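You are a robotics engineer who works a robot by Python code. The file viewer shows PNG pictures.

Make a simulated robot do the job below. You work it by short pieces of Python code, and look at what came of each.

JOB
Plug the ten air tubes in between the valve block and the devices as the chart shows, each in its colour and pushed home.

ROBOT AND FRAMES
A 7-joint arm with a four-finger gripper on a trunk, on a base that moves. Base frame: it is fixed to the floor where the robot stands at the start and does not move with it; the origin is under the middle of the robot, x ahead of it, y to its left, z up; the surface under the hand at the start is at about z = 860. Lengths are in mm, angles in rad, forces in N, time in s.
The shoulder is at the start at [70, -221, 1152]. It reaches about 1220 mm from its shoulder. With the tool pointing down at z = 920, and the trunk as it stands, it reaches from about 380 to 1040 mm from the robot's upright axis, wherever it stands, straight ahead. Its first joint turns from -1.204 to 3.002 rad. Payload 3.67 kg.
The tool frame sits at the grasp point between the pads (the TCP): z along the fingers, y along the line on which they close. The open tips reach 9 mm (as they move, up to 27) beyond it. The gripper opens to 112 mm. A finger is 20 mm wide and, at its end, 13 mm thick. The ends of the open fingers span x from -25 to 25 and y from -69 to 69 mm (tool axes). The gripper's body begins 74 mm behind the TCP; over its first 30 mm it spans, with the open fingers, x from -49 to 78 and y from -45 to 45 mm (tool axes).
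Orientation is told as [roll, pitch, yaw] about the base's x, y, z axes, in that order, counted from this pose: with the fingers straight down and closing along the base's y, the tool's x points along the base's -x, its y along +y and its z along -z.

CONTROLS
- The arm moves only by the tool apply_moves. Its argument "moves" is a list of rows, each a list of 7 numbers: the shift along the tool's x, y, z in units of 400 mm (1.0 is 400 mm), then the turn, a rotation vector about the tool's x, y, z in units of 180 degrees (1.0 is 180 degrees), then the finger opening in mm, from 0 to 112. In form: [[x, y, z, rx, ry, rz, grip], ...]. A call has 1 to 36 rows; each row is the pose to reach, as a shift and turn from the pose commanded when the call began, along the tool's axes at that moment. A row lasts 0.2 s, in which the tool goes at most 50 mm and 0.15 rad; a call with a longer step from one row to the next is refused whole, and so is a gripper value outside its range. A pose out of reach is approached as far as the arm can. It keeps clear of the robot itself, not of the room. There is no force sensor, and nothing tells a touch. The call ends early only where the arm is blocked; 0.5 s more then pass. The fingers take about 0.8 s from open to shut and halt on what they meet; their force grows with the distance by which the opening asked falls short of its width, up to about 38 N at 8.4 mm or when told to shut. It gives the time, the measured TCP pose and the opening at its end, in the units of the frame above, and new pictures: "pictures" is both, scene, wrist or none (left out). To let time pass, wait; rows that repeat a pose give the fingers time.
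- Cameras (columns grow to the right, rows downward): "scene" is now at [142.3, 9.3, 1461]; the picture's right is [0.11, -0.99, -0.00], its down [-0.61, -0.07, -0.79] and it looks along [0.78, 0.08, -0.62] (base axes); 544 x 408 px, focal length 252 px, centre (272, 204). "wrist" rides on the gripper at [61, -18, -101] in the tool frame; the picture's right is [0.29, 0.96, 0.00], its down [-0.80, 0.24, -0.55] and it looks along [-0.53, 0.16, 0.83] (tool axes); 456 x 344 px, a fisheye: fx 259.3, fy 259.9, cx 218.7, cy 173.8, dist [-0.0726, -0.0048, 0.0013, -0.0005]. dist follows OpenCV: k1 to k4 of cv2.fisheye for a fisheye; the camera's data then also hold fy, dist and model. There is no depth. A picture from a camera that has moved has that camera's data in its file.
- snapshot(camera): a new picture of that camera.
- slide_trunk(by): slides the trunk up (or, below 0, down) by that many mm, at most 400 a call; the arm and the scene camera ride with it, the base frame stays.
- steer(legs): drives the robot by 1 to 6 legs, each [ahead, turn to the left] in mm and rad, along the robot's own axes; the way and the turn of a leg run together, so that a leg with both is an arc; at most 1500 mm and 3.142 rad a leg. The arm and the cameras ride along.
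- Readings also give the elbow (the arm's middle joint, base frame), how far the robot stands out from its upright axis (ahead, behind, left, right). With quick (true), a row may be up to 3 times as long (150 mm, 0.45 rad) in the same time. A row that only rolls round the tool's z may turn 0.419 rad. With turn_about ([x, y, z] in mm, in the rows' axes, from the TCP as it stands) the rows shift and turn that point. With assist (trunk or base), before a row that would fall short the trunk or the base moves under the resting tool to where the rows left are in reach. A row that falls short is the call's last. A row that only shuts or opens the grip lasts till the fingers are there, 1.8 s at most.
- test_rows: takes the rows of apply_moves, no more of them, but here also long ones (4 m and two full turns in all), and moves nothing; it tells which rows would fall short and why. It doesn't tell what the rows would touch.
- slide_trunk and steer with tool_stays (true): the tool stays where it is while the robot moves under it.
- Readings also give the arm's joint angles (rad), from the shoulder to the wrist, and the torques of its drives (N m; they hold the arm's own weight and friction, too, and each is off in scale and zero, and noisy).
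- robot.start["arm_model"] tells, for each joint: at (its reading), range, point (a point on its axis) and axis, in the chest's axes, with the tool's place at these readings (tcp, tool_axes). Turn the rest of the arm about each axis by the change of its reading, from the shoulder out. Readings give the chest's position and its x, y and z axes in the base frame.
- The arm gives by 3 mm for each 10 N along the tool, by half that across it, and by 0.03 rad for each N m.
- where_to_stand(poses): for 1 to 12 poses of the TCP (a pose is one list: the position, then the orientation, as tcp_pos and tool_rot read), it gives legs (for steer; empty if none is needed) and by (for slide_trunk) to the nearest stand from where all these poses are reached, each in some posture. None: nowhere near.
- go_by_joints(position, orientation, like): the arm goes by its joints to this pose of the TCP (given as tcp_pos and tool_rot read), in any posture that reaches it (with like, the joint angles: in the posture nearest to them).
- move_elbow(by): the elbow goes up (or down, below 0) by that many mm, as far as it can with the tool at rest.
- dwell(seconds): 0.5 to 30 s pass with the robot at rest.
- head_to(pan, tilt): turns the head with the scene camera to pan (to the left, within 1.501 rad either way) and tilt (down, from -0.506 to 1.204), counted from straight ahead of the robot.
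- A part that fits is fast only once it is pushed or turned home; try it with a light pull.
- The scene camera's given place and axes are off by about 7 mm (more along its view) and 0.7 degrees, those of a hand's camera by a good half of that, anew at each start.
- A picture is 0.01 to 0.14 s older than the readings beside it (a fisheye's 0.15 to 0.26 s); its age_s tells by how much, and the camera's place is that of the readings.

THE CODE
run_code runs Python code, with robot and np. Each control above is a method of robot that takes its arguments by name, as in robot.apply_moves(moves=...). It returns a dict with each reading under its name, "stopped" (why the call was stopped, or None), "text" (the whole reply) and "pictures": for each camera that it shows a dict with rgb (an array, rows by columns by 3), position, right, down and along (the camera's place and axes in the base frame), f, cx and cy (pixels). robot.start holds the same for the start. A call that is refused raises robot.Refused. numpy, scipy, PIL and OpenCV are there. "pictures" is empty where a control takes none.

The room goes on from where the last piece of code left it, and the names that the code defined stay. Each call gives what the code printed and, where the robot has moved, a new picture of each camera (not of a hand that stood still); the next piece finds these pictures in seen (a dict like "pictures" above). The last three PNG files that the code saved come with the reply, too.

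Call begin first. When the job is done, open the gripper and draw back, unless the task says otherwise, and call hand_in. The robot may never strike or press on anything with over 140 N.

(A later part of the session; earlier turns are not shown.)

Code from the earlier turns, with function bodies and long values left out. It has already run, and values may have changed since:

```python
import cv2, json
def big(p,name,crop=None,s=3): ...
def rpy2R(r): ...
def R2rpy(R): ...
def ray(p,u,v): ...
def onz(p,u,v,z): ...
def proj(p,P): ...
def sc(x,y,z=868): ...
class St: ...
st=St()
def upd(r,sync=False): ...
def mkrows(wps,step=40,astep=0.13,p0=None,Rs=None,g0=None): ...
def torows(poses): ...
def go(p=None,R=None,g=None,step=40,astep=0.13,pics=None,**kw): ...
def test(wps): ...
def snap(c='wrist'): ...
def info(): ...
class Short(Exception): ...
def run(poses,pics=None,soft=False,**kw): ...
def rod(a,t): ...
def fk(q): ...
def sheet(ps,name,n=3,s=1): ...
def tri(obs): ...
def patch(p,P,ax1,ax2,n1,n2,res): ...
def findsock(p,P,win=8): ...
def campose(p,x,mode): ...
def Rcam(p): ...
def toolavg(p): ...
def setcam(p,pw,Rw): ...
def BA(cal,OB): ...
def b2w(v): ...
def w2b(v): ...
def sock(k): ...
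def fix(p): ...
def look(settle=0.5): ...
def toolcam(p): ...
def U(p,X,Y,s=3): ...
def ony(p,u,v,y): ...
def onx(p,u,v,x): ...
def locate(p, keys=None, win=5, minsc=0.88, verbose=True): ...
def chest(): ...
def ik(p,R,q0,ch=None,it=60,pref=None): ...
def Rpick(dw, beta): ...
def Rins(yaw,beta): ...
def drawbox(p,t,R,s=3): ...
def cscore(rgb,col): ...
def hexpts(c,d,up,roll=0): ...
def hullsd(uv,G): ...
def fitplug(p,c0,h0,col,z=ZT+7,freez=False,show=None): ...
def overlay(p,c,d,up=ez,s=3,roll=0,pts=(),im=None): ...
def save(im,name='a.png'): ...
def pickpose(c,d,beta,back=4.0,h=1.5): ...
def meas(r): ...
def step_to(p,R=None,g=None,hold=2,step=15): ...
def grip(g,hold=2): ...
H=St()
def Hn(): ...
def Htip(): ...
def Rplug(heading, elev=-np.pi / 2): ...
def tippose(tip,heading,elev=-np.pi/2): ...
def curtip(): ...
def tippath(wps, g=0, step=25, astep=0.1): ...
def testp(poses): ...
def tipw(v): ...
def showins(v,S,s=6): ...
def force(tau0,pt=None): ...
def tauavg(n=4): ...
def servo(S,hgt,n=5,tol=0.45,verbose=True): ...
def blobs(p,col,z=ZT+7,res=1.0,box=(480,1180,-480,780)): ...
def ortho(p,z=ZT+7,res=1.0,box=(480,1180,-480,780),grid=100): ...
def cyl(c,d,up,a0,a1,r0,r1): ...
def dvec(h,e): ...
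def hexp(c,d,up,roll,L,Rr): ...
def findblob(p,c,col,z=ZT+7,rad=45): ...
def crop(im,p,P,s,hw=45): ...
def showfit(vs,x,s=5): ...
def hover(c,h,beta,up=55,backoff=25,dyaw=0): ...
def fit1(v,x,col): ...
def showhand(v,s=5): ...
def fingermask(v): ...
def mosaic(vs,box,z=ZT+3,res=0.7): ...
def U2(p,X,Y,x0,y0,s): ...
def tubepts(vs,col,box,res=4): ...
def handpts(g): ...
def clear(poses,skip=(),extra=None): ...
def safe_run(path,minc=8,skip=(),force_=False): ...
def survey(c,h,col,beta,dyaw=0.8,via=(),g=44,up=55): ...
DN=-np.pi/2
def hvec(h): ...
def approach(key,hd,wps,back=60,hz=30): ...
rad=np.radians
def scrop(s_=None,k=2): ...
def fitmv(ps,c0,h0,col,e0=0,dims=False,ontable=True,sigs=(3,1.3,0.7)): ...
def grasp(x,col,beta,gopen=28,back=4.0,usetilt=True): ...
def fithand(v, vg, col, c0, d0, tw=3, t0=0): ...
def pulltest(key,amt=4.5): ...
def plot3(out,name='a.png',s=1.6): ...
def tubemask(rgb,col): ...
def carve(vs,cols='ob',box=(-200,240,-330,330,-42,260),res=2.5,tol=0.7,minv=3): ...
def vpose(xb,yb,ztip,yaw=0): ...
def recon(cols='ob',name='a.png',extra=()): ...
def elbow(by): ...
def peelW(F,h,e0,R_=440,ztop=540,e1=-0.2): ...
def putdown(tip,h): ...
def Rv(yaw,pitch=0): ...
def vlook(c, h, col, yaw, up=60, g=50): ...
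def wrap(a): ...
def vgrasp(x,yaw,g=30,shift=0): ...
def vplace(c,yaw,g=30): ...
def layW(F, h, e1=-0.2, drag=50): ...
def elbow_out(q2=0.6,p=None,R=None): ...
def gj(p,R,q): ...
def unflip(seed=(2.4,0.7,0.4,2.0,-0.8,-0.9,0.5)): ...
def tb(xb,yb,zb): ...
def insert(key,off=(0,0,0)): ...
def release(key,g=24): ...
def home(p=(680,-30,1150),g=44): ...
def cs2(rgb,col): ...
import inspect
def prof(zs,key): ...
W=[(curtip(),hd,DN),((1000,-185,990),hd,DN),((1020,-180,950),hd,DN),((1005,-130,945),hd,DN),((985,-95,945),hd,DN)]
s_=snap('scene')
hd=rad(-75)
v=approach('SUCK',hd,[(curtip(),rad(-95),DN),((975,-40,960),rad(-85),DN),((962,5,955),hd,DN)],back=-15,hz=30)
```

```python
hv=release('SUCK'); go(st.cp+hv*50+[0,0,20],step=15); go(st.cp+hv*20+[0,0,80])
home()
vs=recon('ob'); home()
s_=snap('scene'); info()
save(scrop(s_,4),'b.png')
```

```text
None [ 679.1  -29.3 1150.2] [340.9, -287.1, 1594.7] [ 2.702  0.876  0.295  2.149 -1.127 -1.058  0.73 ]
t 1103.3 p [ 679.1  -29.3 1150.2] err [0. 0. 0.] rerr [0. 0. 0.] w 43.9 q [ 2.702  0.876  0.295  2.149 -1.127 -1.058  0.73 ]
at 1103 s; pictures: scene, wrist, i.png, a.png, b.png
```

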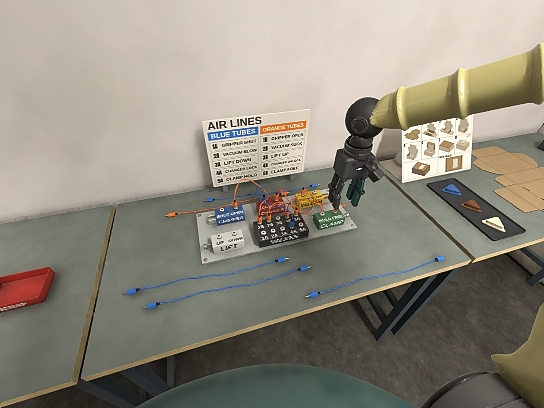

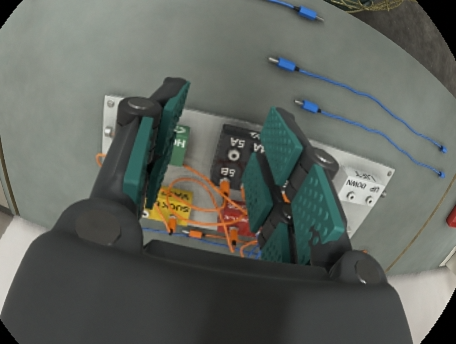

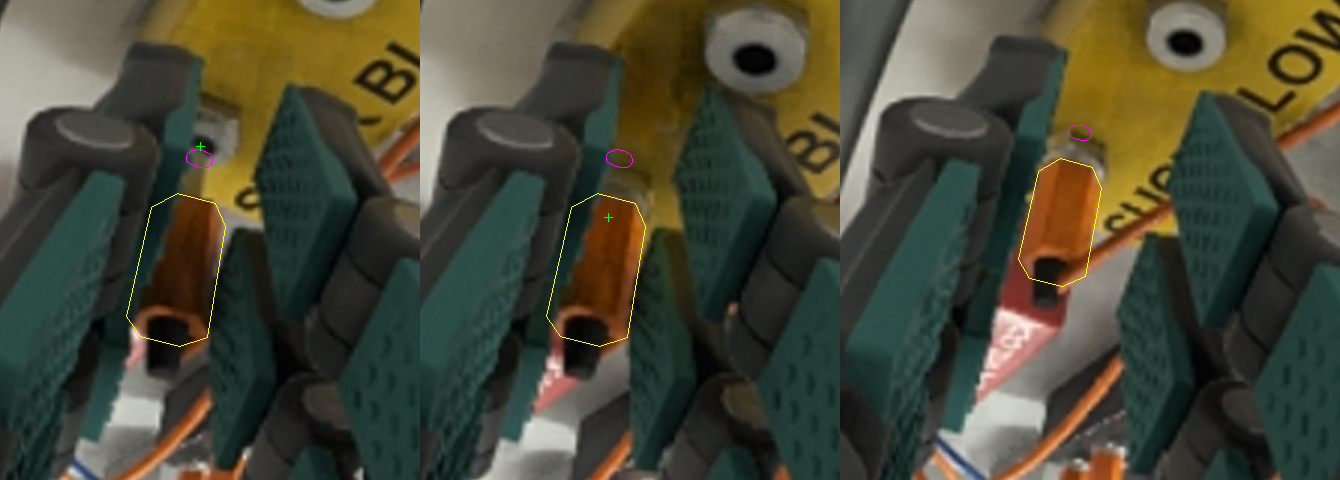

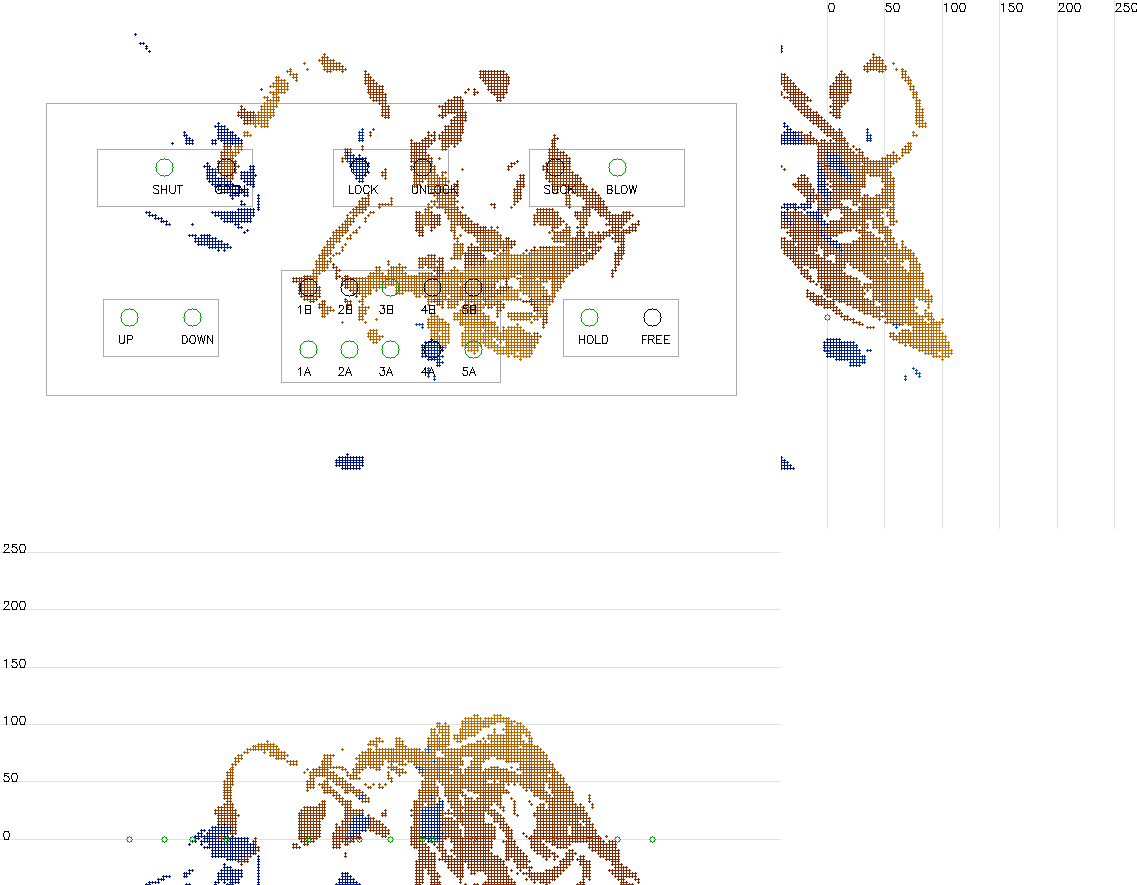

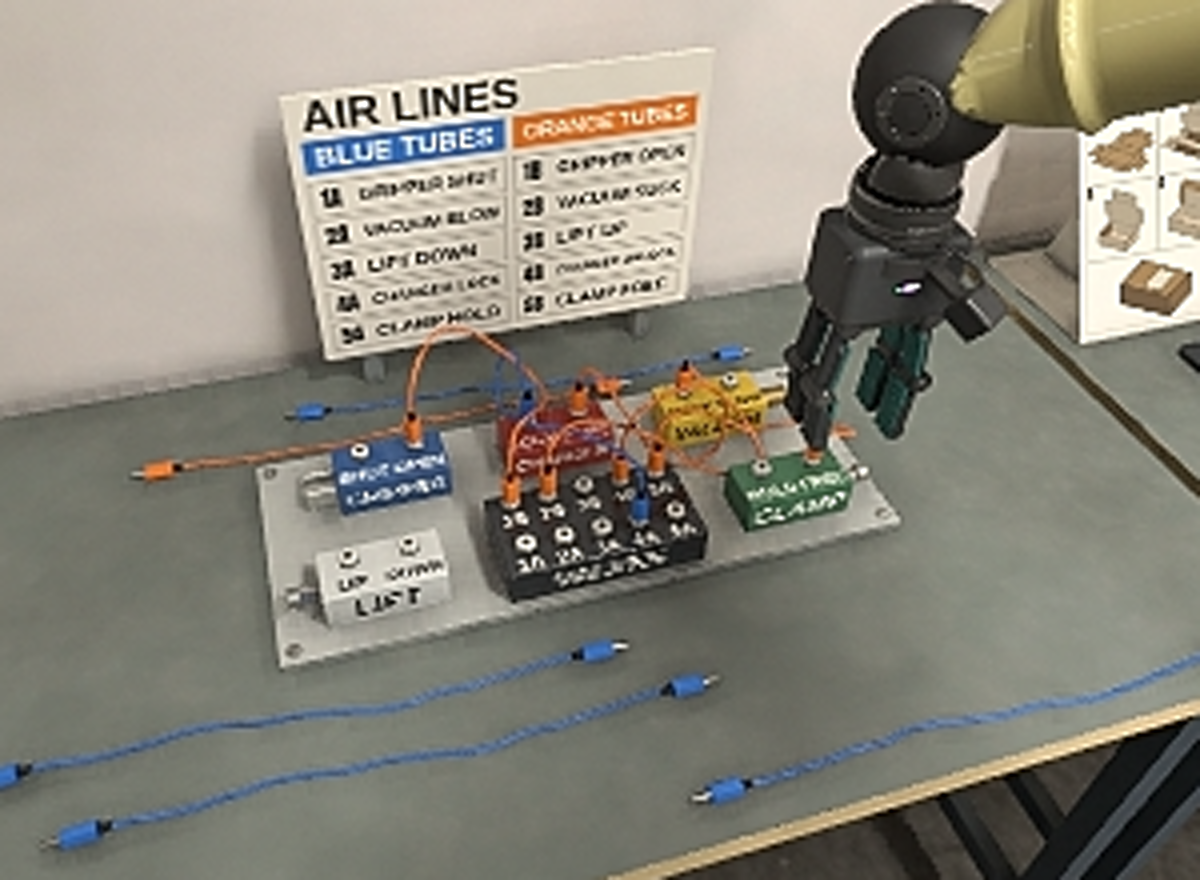

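```python
am=robot.start['arm_model']
print(type(am), am.keys() if isinstance(am,dict) else len(am))
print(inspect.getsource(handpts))
d,_=dvec(rad(90),0); p,R=pickpose(np.array([1017,529,867.]),d,rad(28))
print(p, R[:,2], clear([(p,R,30)]), testp(mkrows([((900,500,1100),R,30),(p,R,30)])))
try:
    js=am['joints']; print([np.round(np.linalg.norm(np.array(j['point'])-np.array(am['tcp'])),0) for j in js])
except Exception as e: print(e, am)
```

```text
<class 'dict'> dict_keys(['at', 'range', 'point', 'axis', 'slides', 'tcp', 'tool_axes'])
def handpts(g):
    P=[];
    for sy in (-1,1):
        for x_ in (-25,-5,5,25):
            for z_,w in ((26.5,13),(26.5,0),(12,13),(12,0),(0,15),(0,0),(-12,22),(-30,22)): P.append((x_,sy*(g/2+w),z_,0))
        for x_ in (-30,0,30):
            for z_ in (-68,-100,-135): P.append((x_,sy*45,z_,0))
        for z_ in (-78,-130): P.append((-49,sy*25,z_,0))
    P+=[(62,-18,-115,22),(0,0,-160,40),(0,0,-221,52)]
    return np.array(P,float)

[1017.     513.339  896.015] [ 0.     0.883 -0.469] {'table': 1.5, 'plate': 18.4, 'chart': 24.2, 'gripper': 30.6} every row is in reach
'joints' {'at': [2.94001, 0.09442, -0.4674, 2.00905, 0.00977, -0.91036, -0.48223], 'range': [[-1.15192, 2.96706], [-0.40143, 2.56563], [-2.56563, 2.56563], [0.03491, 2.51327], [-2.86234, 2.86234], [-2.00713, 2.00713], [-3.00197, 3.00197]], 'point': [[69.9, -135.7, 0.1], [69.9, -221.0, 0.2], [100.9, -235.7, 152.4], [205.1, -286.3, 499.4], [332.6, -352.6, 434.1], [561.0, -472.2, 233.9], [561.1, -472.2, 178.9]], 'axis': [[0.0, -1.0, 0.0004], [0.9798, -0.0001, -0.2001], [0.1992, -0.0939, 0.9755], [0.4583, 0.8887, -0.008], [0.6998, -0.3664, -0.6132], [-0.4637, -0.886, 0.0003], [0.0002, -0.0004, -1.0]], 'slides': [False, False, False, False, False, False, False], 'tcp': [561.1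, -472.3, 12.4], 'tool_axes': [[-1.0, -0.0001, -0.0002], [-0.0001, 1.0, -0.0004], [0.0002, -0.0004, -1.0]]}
at 1103 s; pictures: scene, wrist
```

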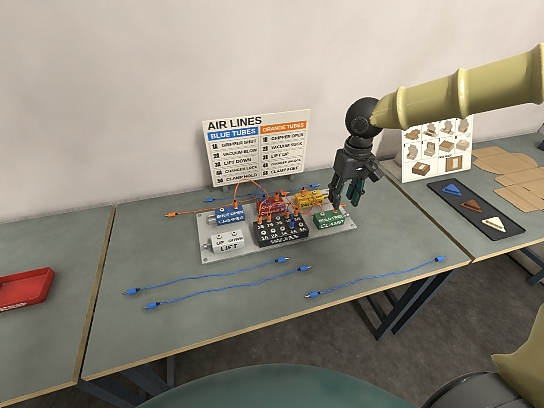

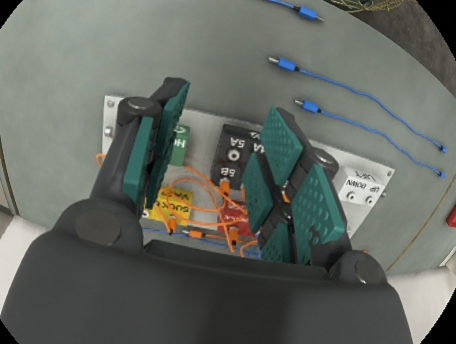

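```python
beta=rad(27.5)
x=survey((1017,529),rad(90),'o',beta,dyaw=-0.6,via=[((800,400,1150),Rv(0,0))])
info()
```

```text
blob [1014.813  511.944  867.   ]
fit [1014.617  511.181  866.982    1.637    0.      -0.035] 0.092
grasp clearance {'table': 1.5, 'chart': 13.6, 'plate': 16.4, 'gripper': 29.8} every row is in reach
t 1113.4 p [1014.1  467.   949.8] err [ 2.5 -3.1 -1.1] rerr [-0.004 -0.002 -0.006] w 43.9 q [ 1.452  0.271  1.246  0.984 -0.23  -0.831  1.51 ]
at 1113 s; pictures: scene, wrist, a.png
```

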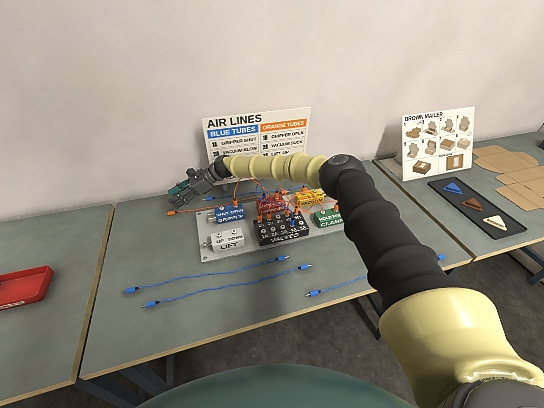

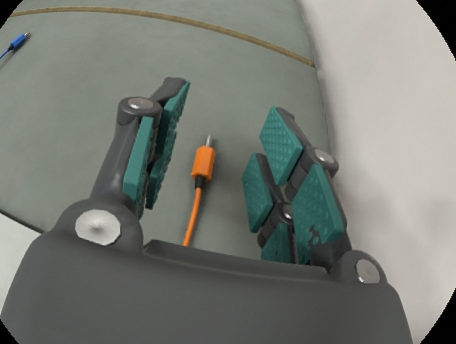

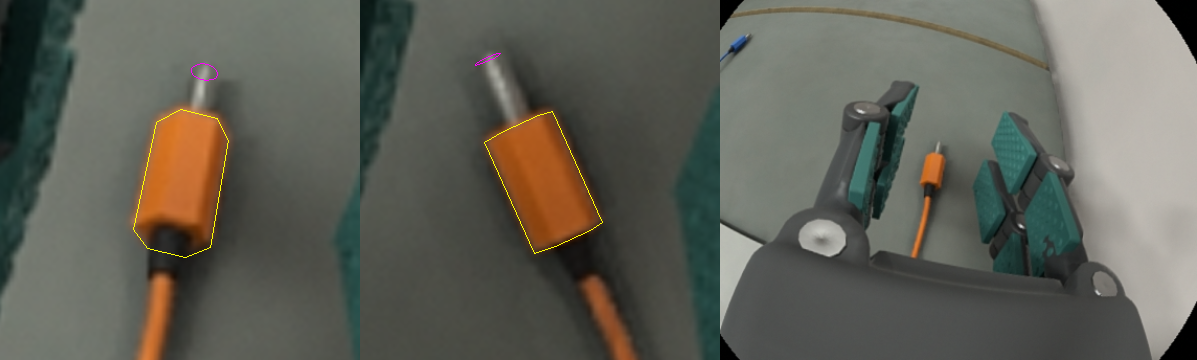

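```python
print(st.r['elbow'], st.cp-221*st.cR[:,2])
s_=snap('scene'); save(scrop(s_,4),'b.png')
```

```text
[665.6, -0.7, 1219.2] [1025.028  274.531 1052.958]
at 1113 s; pictures: b.png
```

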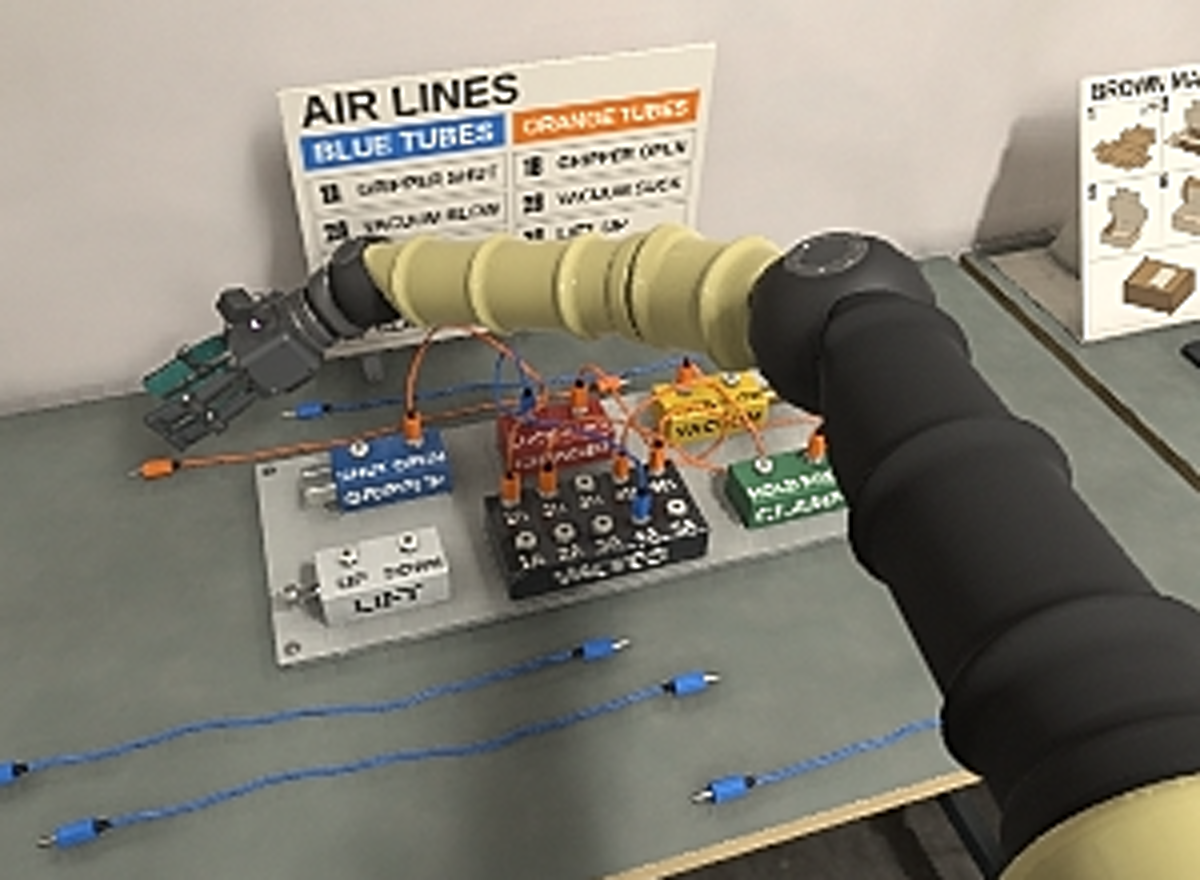

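```python
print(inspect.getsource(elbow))
elbow(170); print(st.r['elbow']); info()
v=grasp(x,'o',beta,gopen=28,back=4.0,usetilt=True); info(); print(H.c,H.d,np.degrees(H.h), st.r['elbow'])
```

```text
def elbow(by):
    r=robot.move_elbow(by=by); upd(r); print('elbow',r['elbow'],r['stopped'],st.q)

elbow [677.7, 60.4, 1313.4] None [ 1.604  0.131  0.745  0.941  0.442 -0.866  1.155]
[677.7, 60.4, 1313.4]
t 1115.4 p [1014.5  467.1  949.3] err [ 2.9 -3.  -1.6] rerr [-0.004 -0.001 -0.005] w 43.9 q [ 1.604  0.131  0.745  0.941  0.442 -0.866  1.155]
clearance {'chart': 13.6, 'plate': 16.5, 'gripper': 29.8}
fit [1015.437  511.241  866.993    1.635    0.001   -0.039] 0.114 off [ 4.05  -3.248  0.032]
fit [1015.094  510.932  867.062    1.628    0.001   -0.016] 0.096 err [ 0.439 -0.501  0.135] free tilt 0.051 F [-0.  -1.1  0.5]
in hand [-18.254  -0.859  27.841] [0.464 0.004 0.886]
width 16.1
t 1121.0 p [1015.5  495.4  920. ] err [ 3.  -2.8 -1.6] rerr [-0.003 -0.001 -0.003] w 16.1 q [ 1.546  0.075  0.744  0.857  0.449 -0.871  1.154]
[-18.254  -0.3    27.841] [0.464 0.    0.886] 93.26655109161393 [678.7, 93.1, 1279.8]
at 1121 s; pictures: scene, wrist, g.png
```

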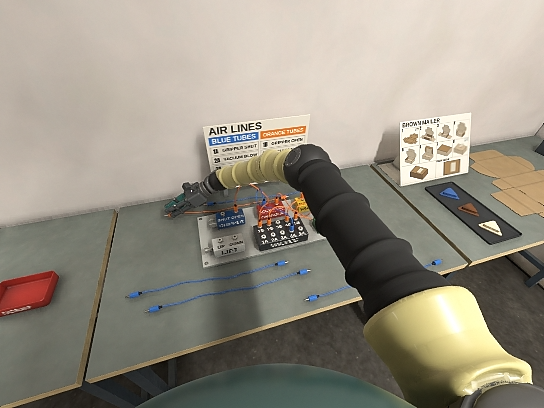

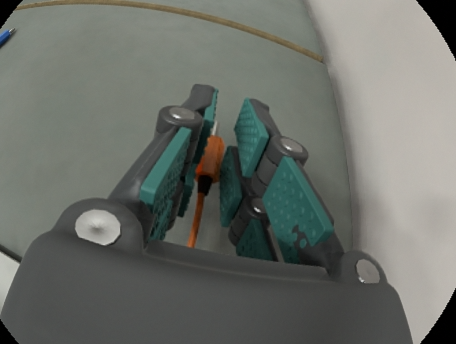

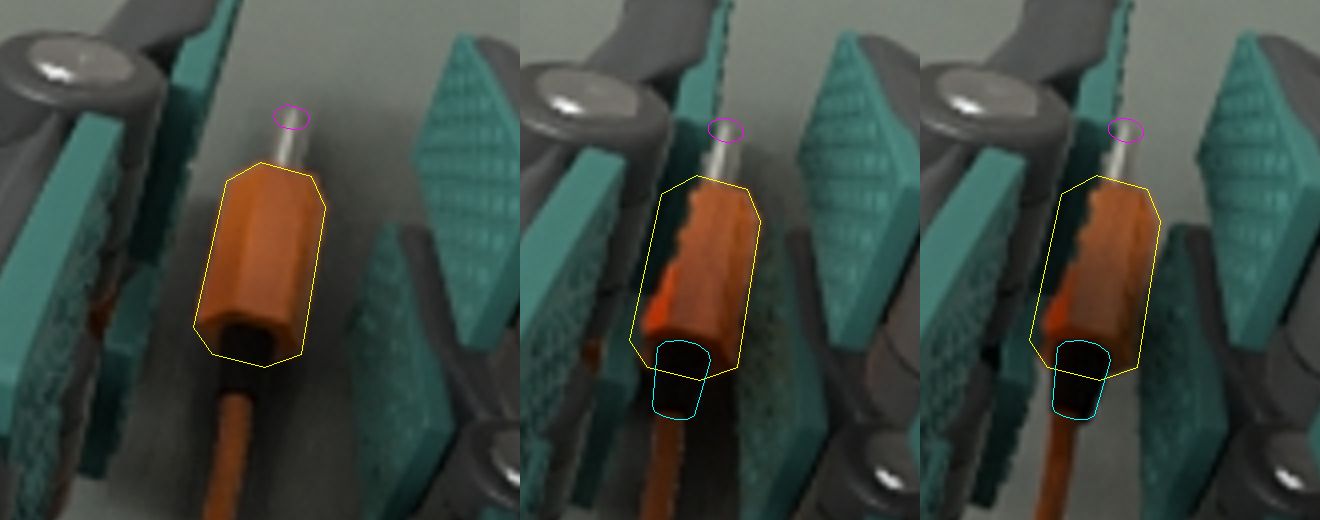

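```python
h=H.h
W=[(curtip(),h,0),((1012,620,930),h,-0.03),((1010,680,1020),h,-0.08),((1008,695,1130),h,-0.12)]
W2=[W[-1],((1005,700,1230),h,-0.17),((995,700,1310),h,-0.2),((950,680,1375),h,-0.2)]
print(testp(tippath(W)+tippath(W2,step=40)))
safe_run(tippath(W,step=15))
s_=snap('scene'); info(); save(cv2.resize(s_['rgb'],None,fx=2,fy=2,interpolation=cv2.INTER_CUBIC),'a.png')
```

```text
every row is in reach
t 1126.5 p [1013.8  653.1 1162. ] err [ 3.1 -0.6 -2.3] rerr [-0.     0.005 -0.002] w 16.1 q [ 1.876 -0.155  0.661  0.845  0.464 -0.862  1.548]
at 1127 s; pictures: scene, wrist, a.png
```

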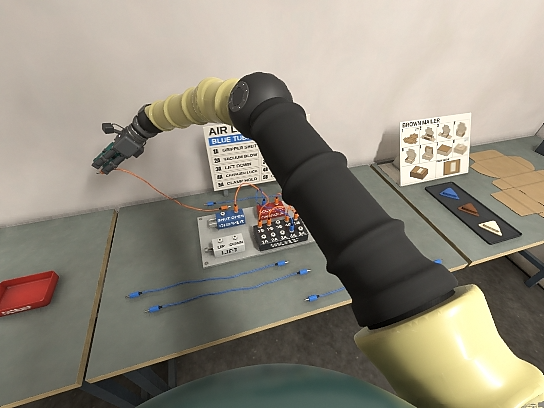

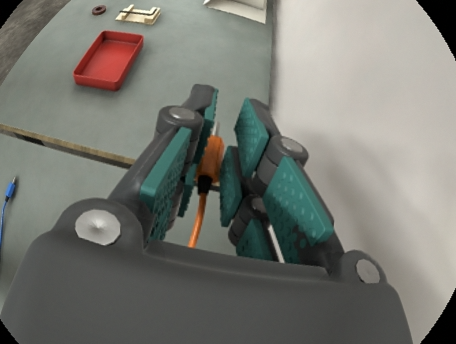

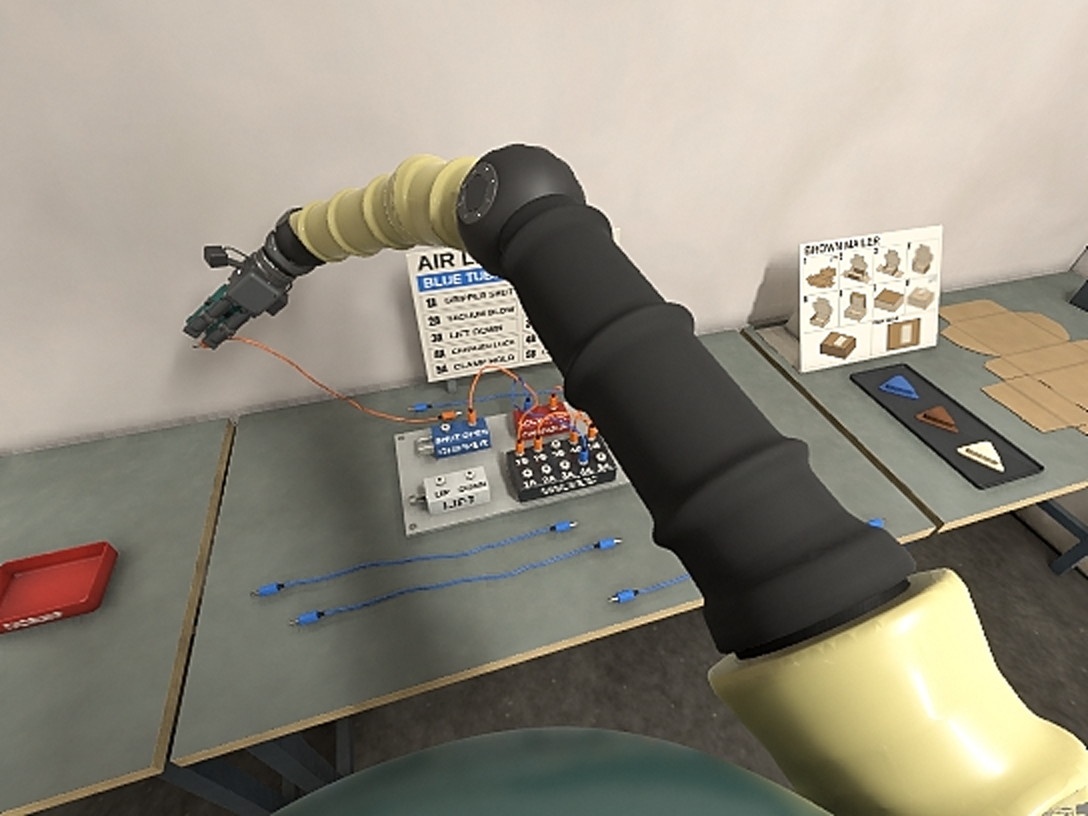

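```python
safe_run(tippath([(curtip(),h,-0.12),((1005,700,1230),h,-0.17),((1000,700,1290),h,-0.2)],step=12))
safe_run(tippath([(curtip(),h,-0.2),((995,690,1320),h,-0.2),((985,660,1350),h,-0.2),((970,650,1375),h,-0.2)],step=6))
robot.dwell(seconds=8)
s_=snap('scene'); info(); save(cv2.resize(s_['rgb'],None,fx=2,fy=2,interpolation=cv2.INTER_CUBIC),'a.png')
for hh in (120,100,140):
  for e in (-0.2,-0.5):
    W=[(curtip(),h,-0.2),((800,600,1375),rad(hh),e),(np.array([550,390,1375])+hvec(rad(hh))*65,rad(hh),e)]
    print(hh,e,testp(tippath(W,step=40)))
```

```text
t 1135.3 p [ 977.1  611.2 1409.2] err [ 4.6 -0.4 -3.3] rerr [-0.002  0.004 -0.006] w 16.1 q [ 2.225 -0.108  0.641  0.946  0.438 -1.026  1.782]
120 -0.2 every row is in reach
120 -0.5 every row is in reach
100 -0.2 every row is in reach
100 -0.5 every row is in reach
140 -0.2 every row is in reach
140 -0.5 every row is in reach
at 1144 s; pictures: scene, wrist, a.png
```

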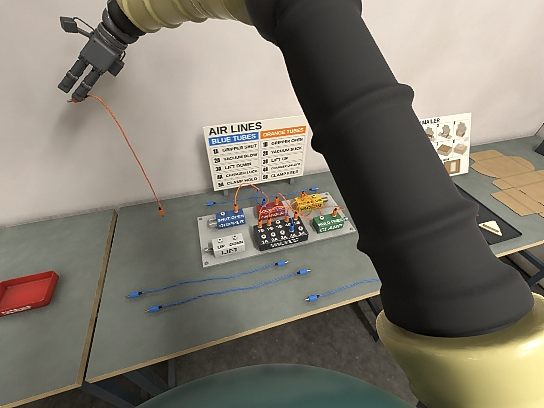

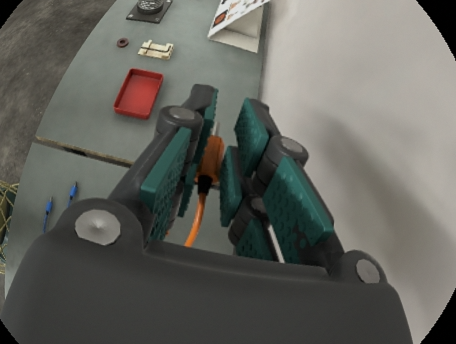

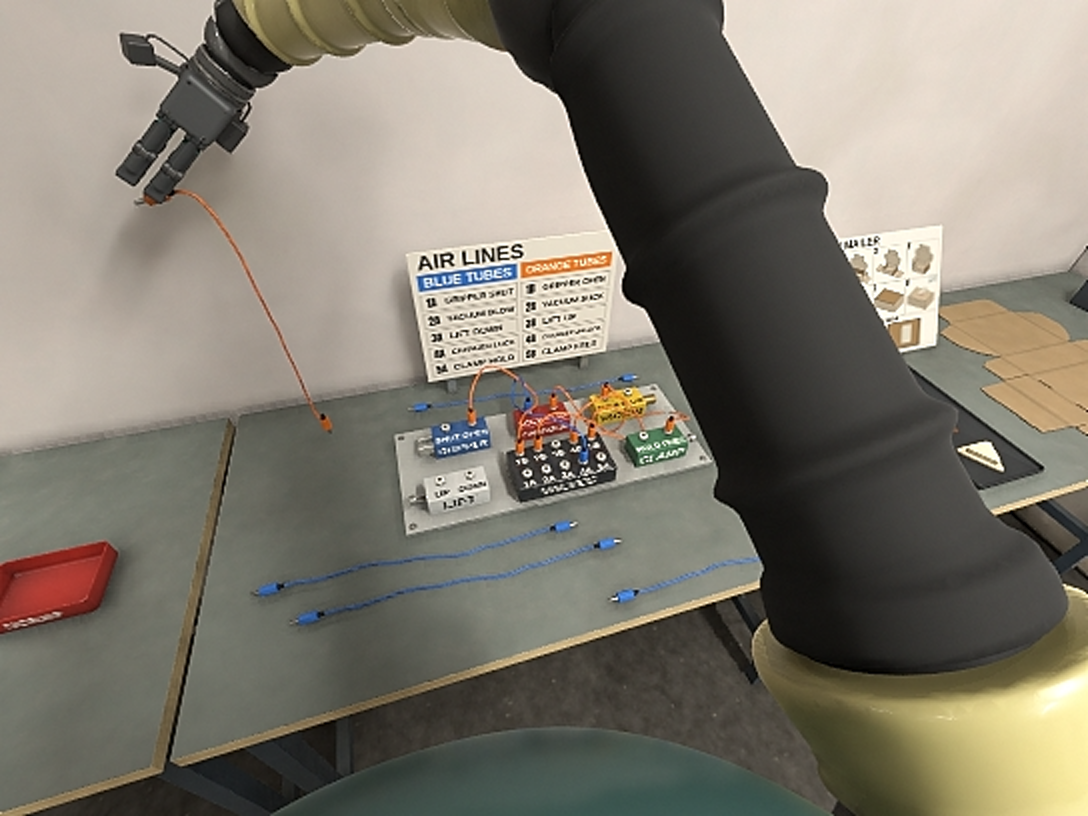

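```python
for z in (920,935,950): print(z, onz(s_,165,216.5,z).round(0)-curtip().round(0))
F=np.array([562,420,0.])
def layo5(hh,e,dz=0):
    hh=rad(hh); o=hvec(hh)*92
    return [(F+o+[0,0,1345+dz],hh,e),(F+o+[0,-30,1295+dz],hh,e),((F+o)*0.5+np.array([580,200,0])*0.5+[0,0,1255+dz],hh,e),((600,170,1205+dz),hh,e),((660,90,1120),(hh+rad(183))/2,(e+DN)/2),((740,80,1030),rad(183),DN),((782,103,990),rad(183),DN)]
for hh in (200,230,260):
  for e,dz in ((-0.3,0),(-0.8,-20),(-1.2,-40)):
    L=layo5(hh,e,dz); W=[(curtip(),h,-0.2),((800,560,1375),rad(140),(e-0.2)/2),L[0]]
    pa=tippath(W,step=45,astep=0.14); pb=tippath(L,step=48,astep=0.14)
    print(hh,e,len(pa),len(pb),testp(pa+pb)[:150])
```

```text
920 [  15. -107. -455.]
935 [  -1. -112. -440.]
950 [ -18. -117. -425.]
200 -0.3 15 20 every row is in reach
200 -0.8 16 16 every row is in reach
200 -1.2 16 16 every row is in reach
230 -0.3 18 21 every row is in reach
230 -0.8 19 19 every row is in reach
230 -1.2 19 17 every row is in reach
260 -0.3 21 23 every row is in reach
260 -0.8 23 21 every row is in reach
260 -1.2 23 19 every row is in reach
at 1148 s; pictures: scene, wrist
```

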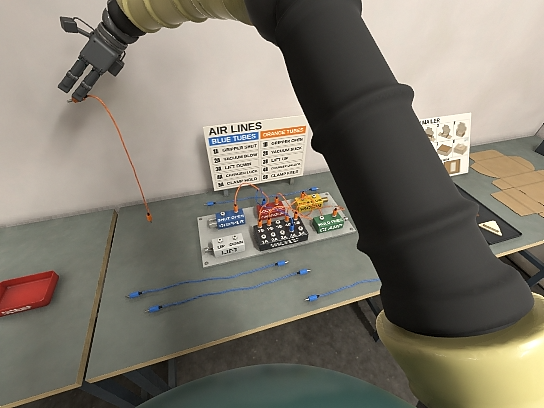

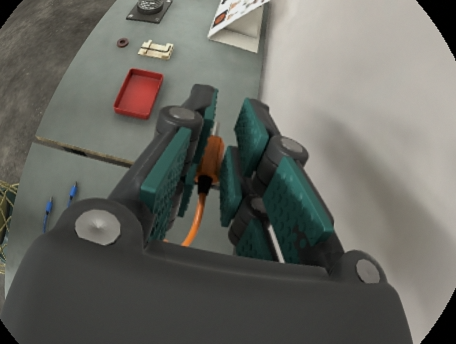

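```python
L=layo5(230,-0.6,-10)
W=[(curtip(),h,-0.2),((780,620,1375),rad(130),-0.35),((600,500,1360),rad(180),-0.5),L[0]]
safe_run(tippath(W,step=12,astep=0.06))
robot.dwell(seconds=12)
s_=snap('scene'); info(); save(cv2.resize(s_['rgb'],None,fx=2,fy=2,interpolation=cv2.INTER_CUBIC),'a.png')
```

```text
t 1163.4 p [ 520.4  365.7 1384.8] err [4.4 0.  0.3] rerr [-0.003  0.007 -0.008] w 16.1 q [ 2.581  0.23   1.084  1.986 -0.456 -1.606  0.396]
at 1175 s; pictures: scene, wrist, a.png
```

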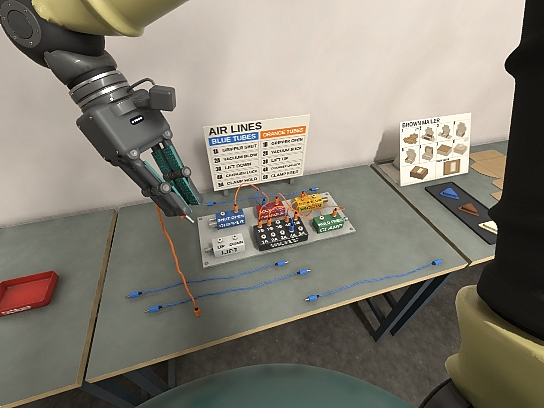

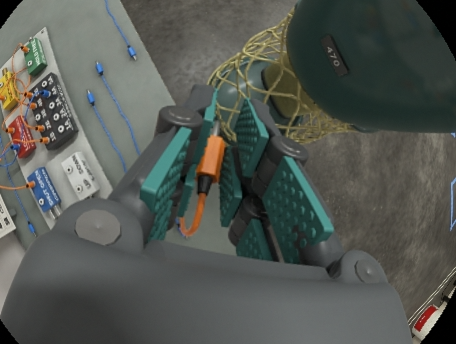

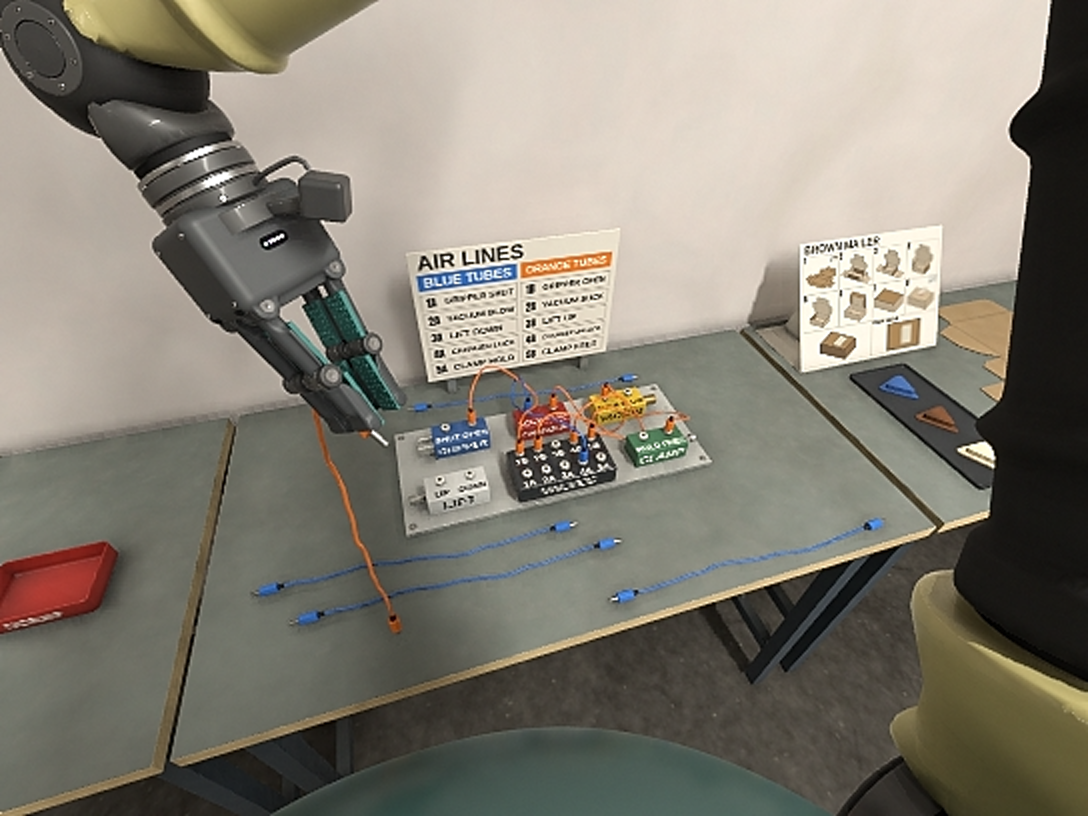

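```python
def hangpos(n=5,z=935,col='o',box=(150,260,270,360)):
    out=[]
    for i in range(n):
        robot.dwell(seconds=0.5); s_=snap('scene'); im=s_['rgb'].astype(int)
        x0,x1,y0,y1=box; c=im[y0:y1,x0:x1]
        m=((c[...,0]-c[...,2])>90)&((c[...,0]-c[...,1])>50) if col=='o' else ((c[...,2]-c[...,0])>70)
        m=cv2.erode(m.astype(np.uint8),np.ones((3,3),np.uint8))
        ys,xs=np.nonzero(m)
        if len(xs): out.append(onz(s_,xs.mean()+x0,ys.mean()+y0,z))
    print(np.array(out).round(0))
hangpos(z=945); print(curtip())
```

```text
[[560. 426. 945.]
 [560. 426. 945.]
 [560. 426. 945.]
 [560. 426. 945.]
 [560. 426. 945.]]
[ 502.864  349.524 1335.   ]
at 1178 s; pictures: scene, wrist
```

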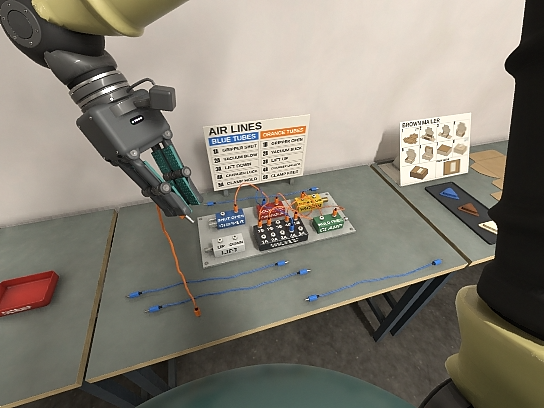

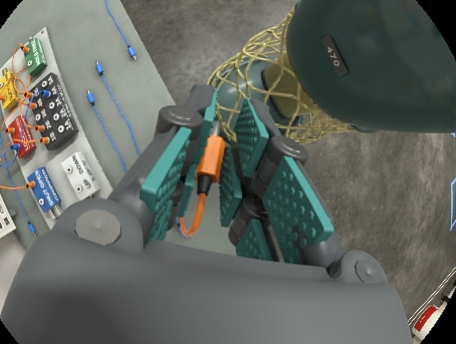

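```python
safe_run(tippath(L,step=14,astep=0.07))
v=look(); s_=snap('scene'); info()
save(cv2.resize(s_['rgb'],None,fx=2,fy=2,interpolation=cv2.INTER_CUBIC),'a.png')
```

```text
t 1188.9 p [ 754.1  100.5 1035.2] err [ 1.2 -1.3  0. ] rerr [ 0.001  0.    -0.001] w 16.1 q [ 2.241  0.745  0.522  2.244 -2.143 -0.775  1.628]
at 1189 s; pictures: scene, wrist, a.png
```

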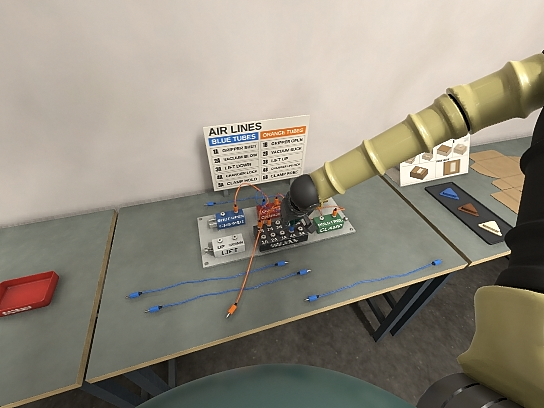

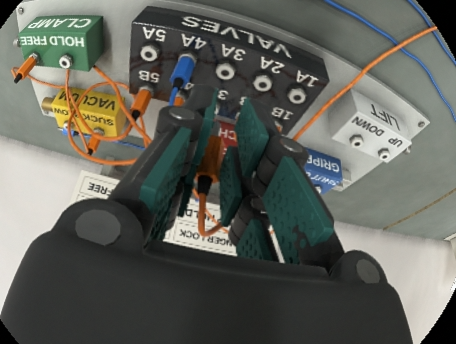

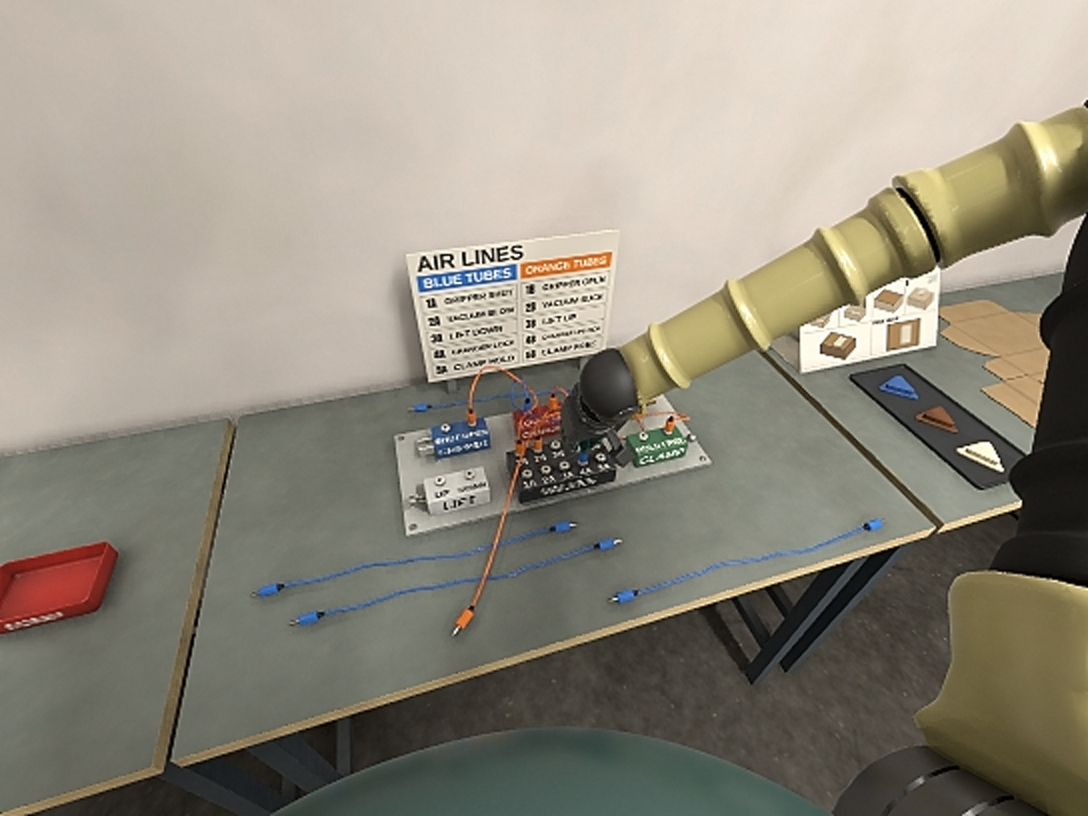

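```python
S=sock('3B')
for hh in (172,176,180,183,187):
    print(hh, clear([(*tippose(S-[0,0,16.3],rad(hh)),16)],('3B',)), clear([(*tippose(S-[0,0,16.3],rad(hh)),22)],('3B',)))
hd=rad(180)
v=approach('3B',hd,[(curtip(),rad(183),DN),(S+hvec(hd)*66+[0,0,42],hd,DN)],back=35,hz=26)
```

```text
172 {'valves': 3.8, 'p3A': 5.8, 'p4B': 6.2, 'p2B': 6.5} {'p4B': 3.2, 'valves': 3.8, 'p2B': 3.8, 'p3A': 5.6}
176 {'valves': 3.8, 'p3A': 6.2, 'p2B': 6.2, 'p4A': 6.3} {'p2B': 3.3, 'p4B': 3.6, 'valves': 3.8, 'p4A': 3.8}
180 {'p4A': 1.8, 'valves': 3.8, 'p2B': 6.2, 'p3A': 6.7} {'p4A': -0.7, 'p2B': 3.2, 'valves': 3.8, 'p4B': 4.2}
183 {'p4A': -1.5, 'valves': 3.8, 'p2B': 6.3, 'p4B': 6.9} {'p4A': -4.1, 'p2B': 3.3, 'valves': 3.8, 'p4B': 3.9}
187 {'p4A': -6.0, 'valves': 3.8, 'p2B': 6.4, 'p3A': 6.7} {'p4A': -7.1, 'p2B': 3.5, 'p4B': 3.8, 'valves': 3.8}
locate ['1A', '2A', '3A', '5A', 'SHUT', 'DOWN', 'UP', 'HOLD'] dx [-0.3 -0.2 -0.4] [-0.    -0.    -0.002] px 0.08
t 1191.2 p [824.9 106.7 976.3] err [ 1.8 -0.8  1. ] rerr [-0.001 -0.001 -0.003] w 16.1 q [ 2.08   0.654  0.56   2.049 -2.162 -0.728  1.672]
tip-sock [ 2.155 -1.625 12.693]
home clearance {'p4A': 1.8, 'valves': 3.8, 'p2B': 6.2, 'p3A': 6.7} open {'p4A': -1.5, 'p2B': 2.2, 'p4B': 3.2, 'valves': 3.8}
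at 1191 s; pictures: scene, wrist, a.png
```

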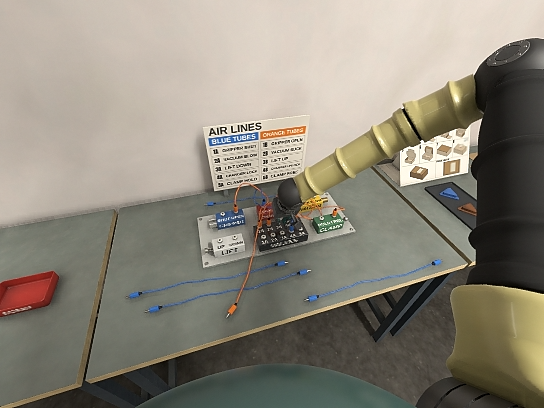

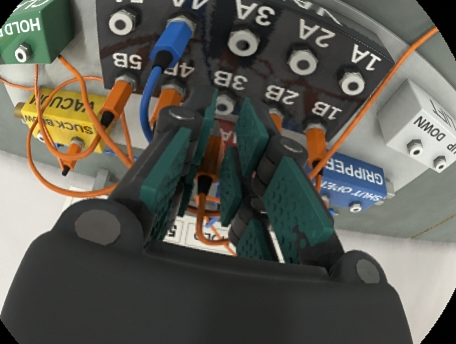

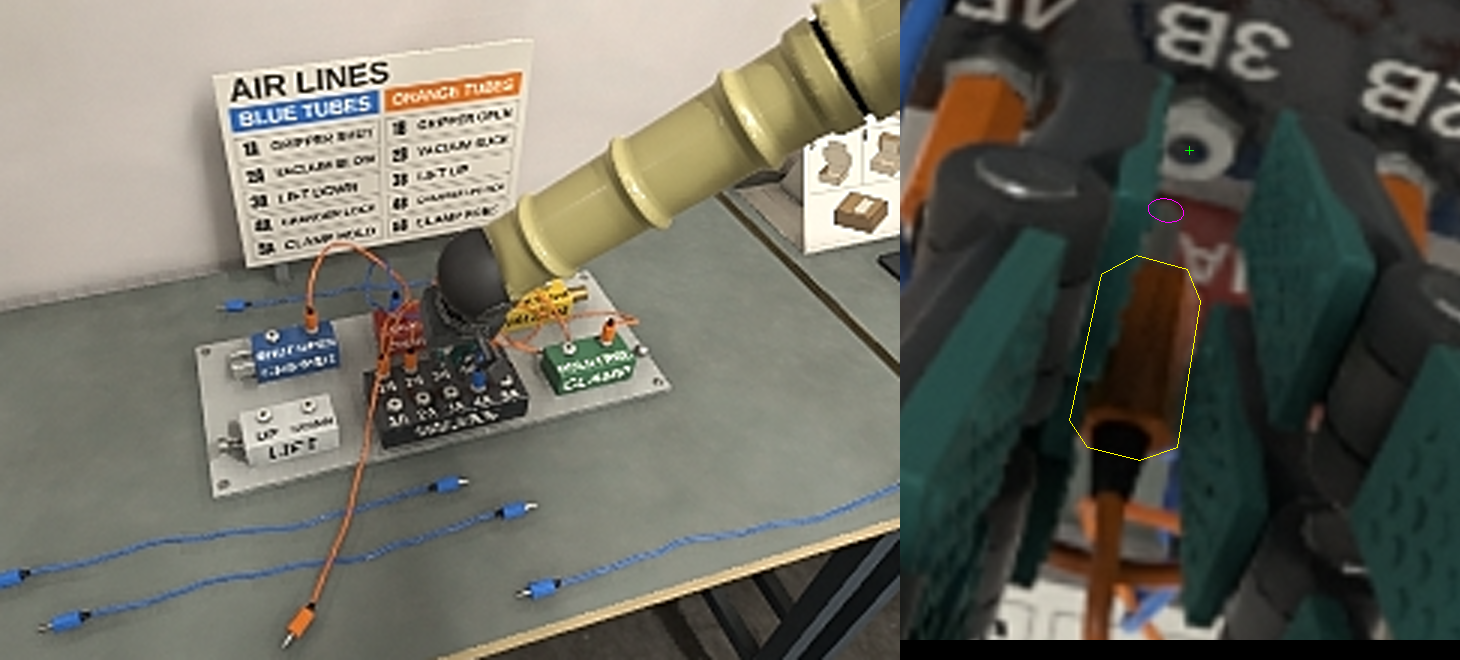

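```python
hd=rad(175); H.hd=hd
run(tippath([(curtip(),rad(180),DN),(S+[0,0,12],hd,DN)],astep=0.04))
ok=insert('3B'); info()
```

```text
servo 7 [ 0.3 -0.1 -0.1]
-0.2/-2N -2.1/0N -4.5/0N -7.7/3N -10.2/2N -11.3/7N -14.6/9N -16.6/10N -16.7/17N | tip [  0.7   0.2 -16.7] w 16.1 n 5
pull: tip [  0.1   0.2 -16.6] F [ 1.1  1.6 -8.5]
OK
t 1207.9 p [824.1 111.  947.2] err [ 2.  -0.8  1.6] rerr [ 0.001 -0.003 -0.005] w 16.1 q [ 2.012  0.635  0.585  2.03  -2.213 -0.777  1.796]
at 1208 s; pictures: scene, wrist, i.png
```

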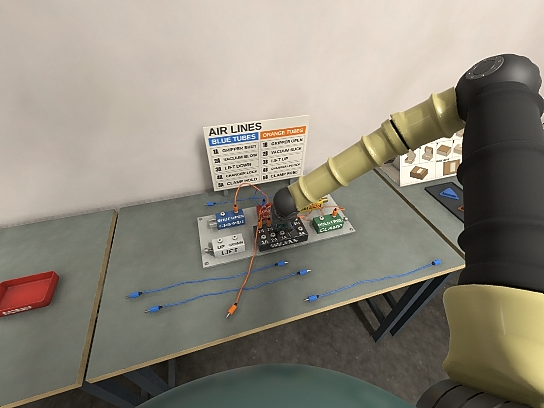

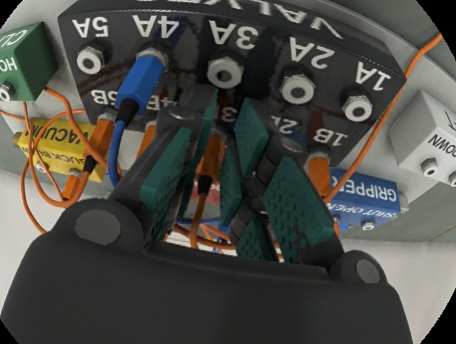

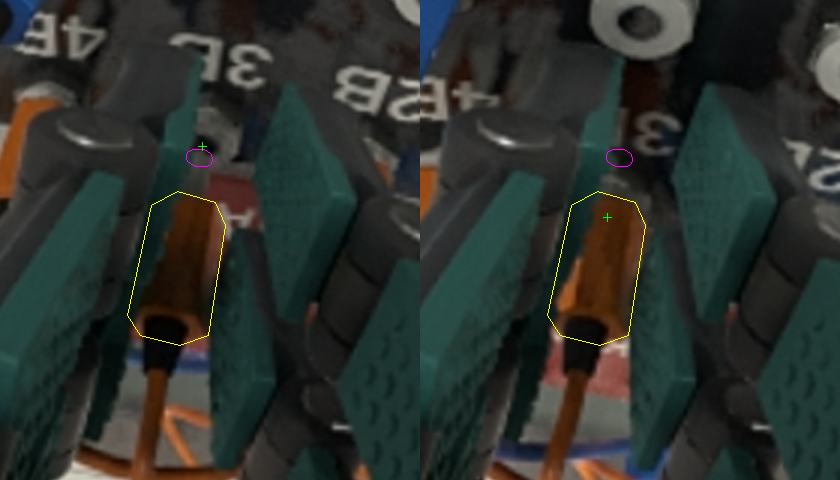

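```python
hv=release('3B',g=22); go(st.cp+hv*25+[0,0,25],step=12); go(st.cp+hv*35+[0,0,40],step=15); go(st.cp+[0,0,80])
home()
s_=snap('scene'); info()
save(scrop(s_,4),'a.png'); save(ortho(s_,res=1.2),'b.png')
```

```text
t 1215.8 p [ 680.1  -32.5 1148.3] err [ 0.1 -2.5 -1.7] rerr [ 0.004 -0.002 -0.006] w 43.7 q [ 2.594  1.002  0.426  2.152 -1.251 -1.154  0.805]
at 1216 s; pictures: scene, wrist, i.png, a.png, b.png
```

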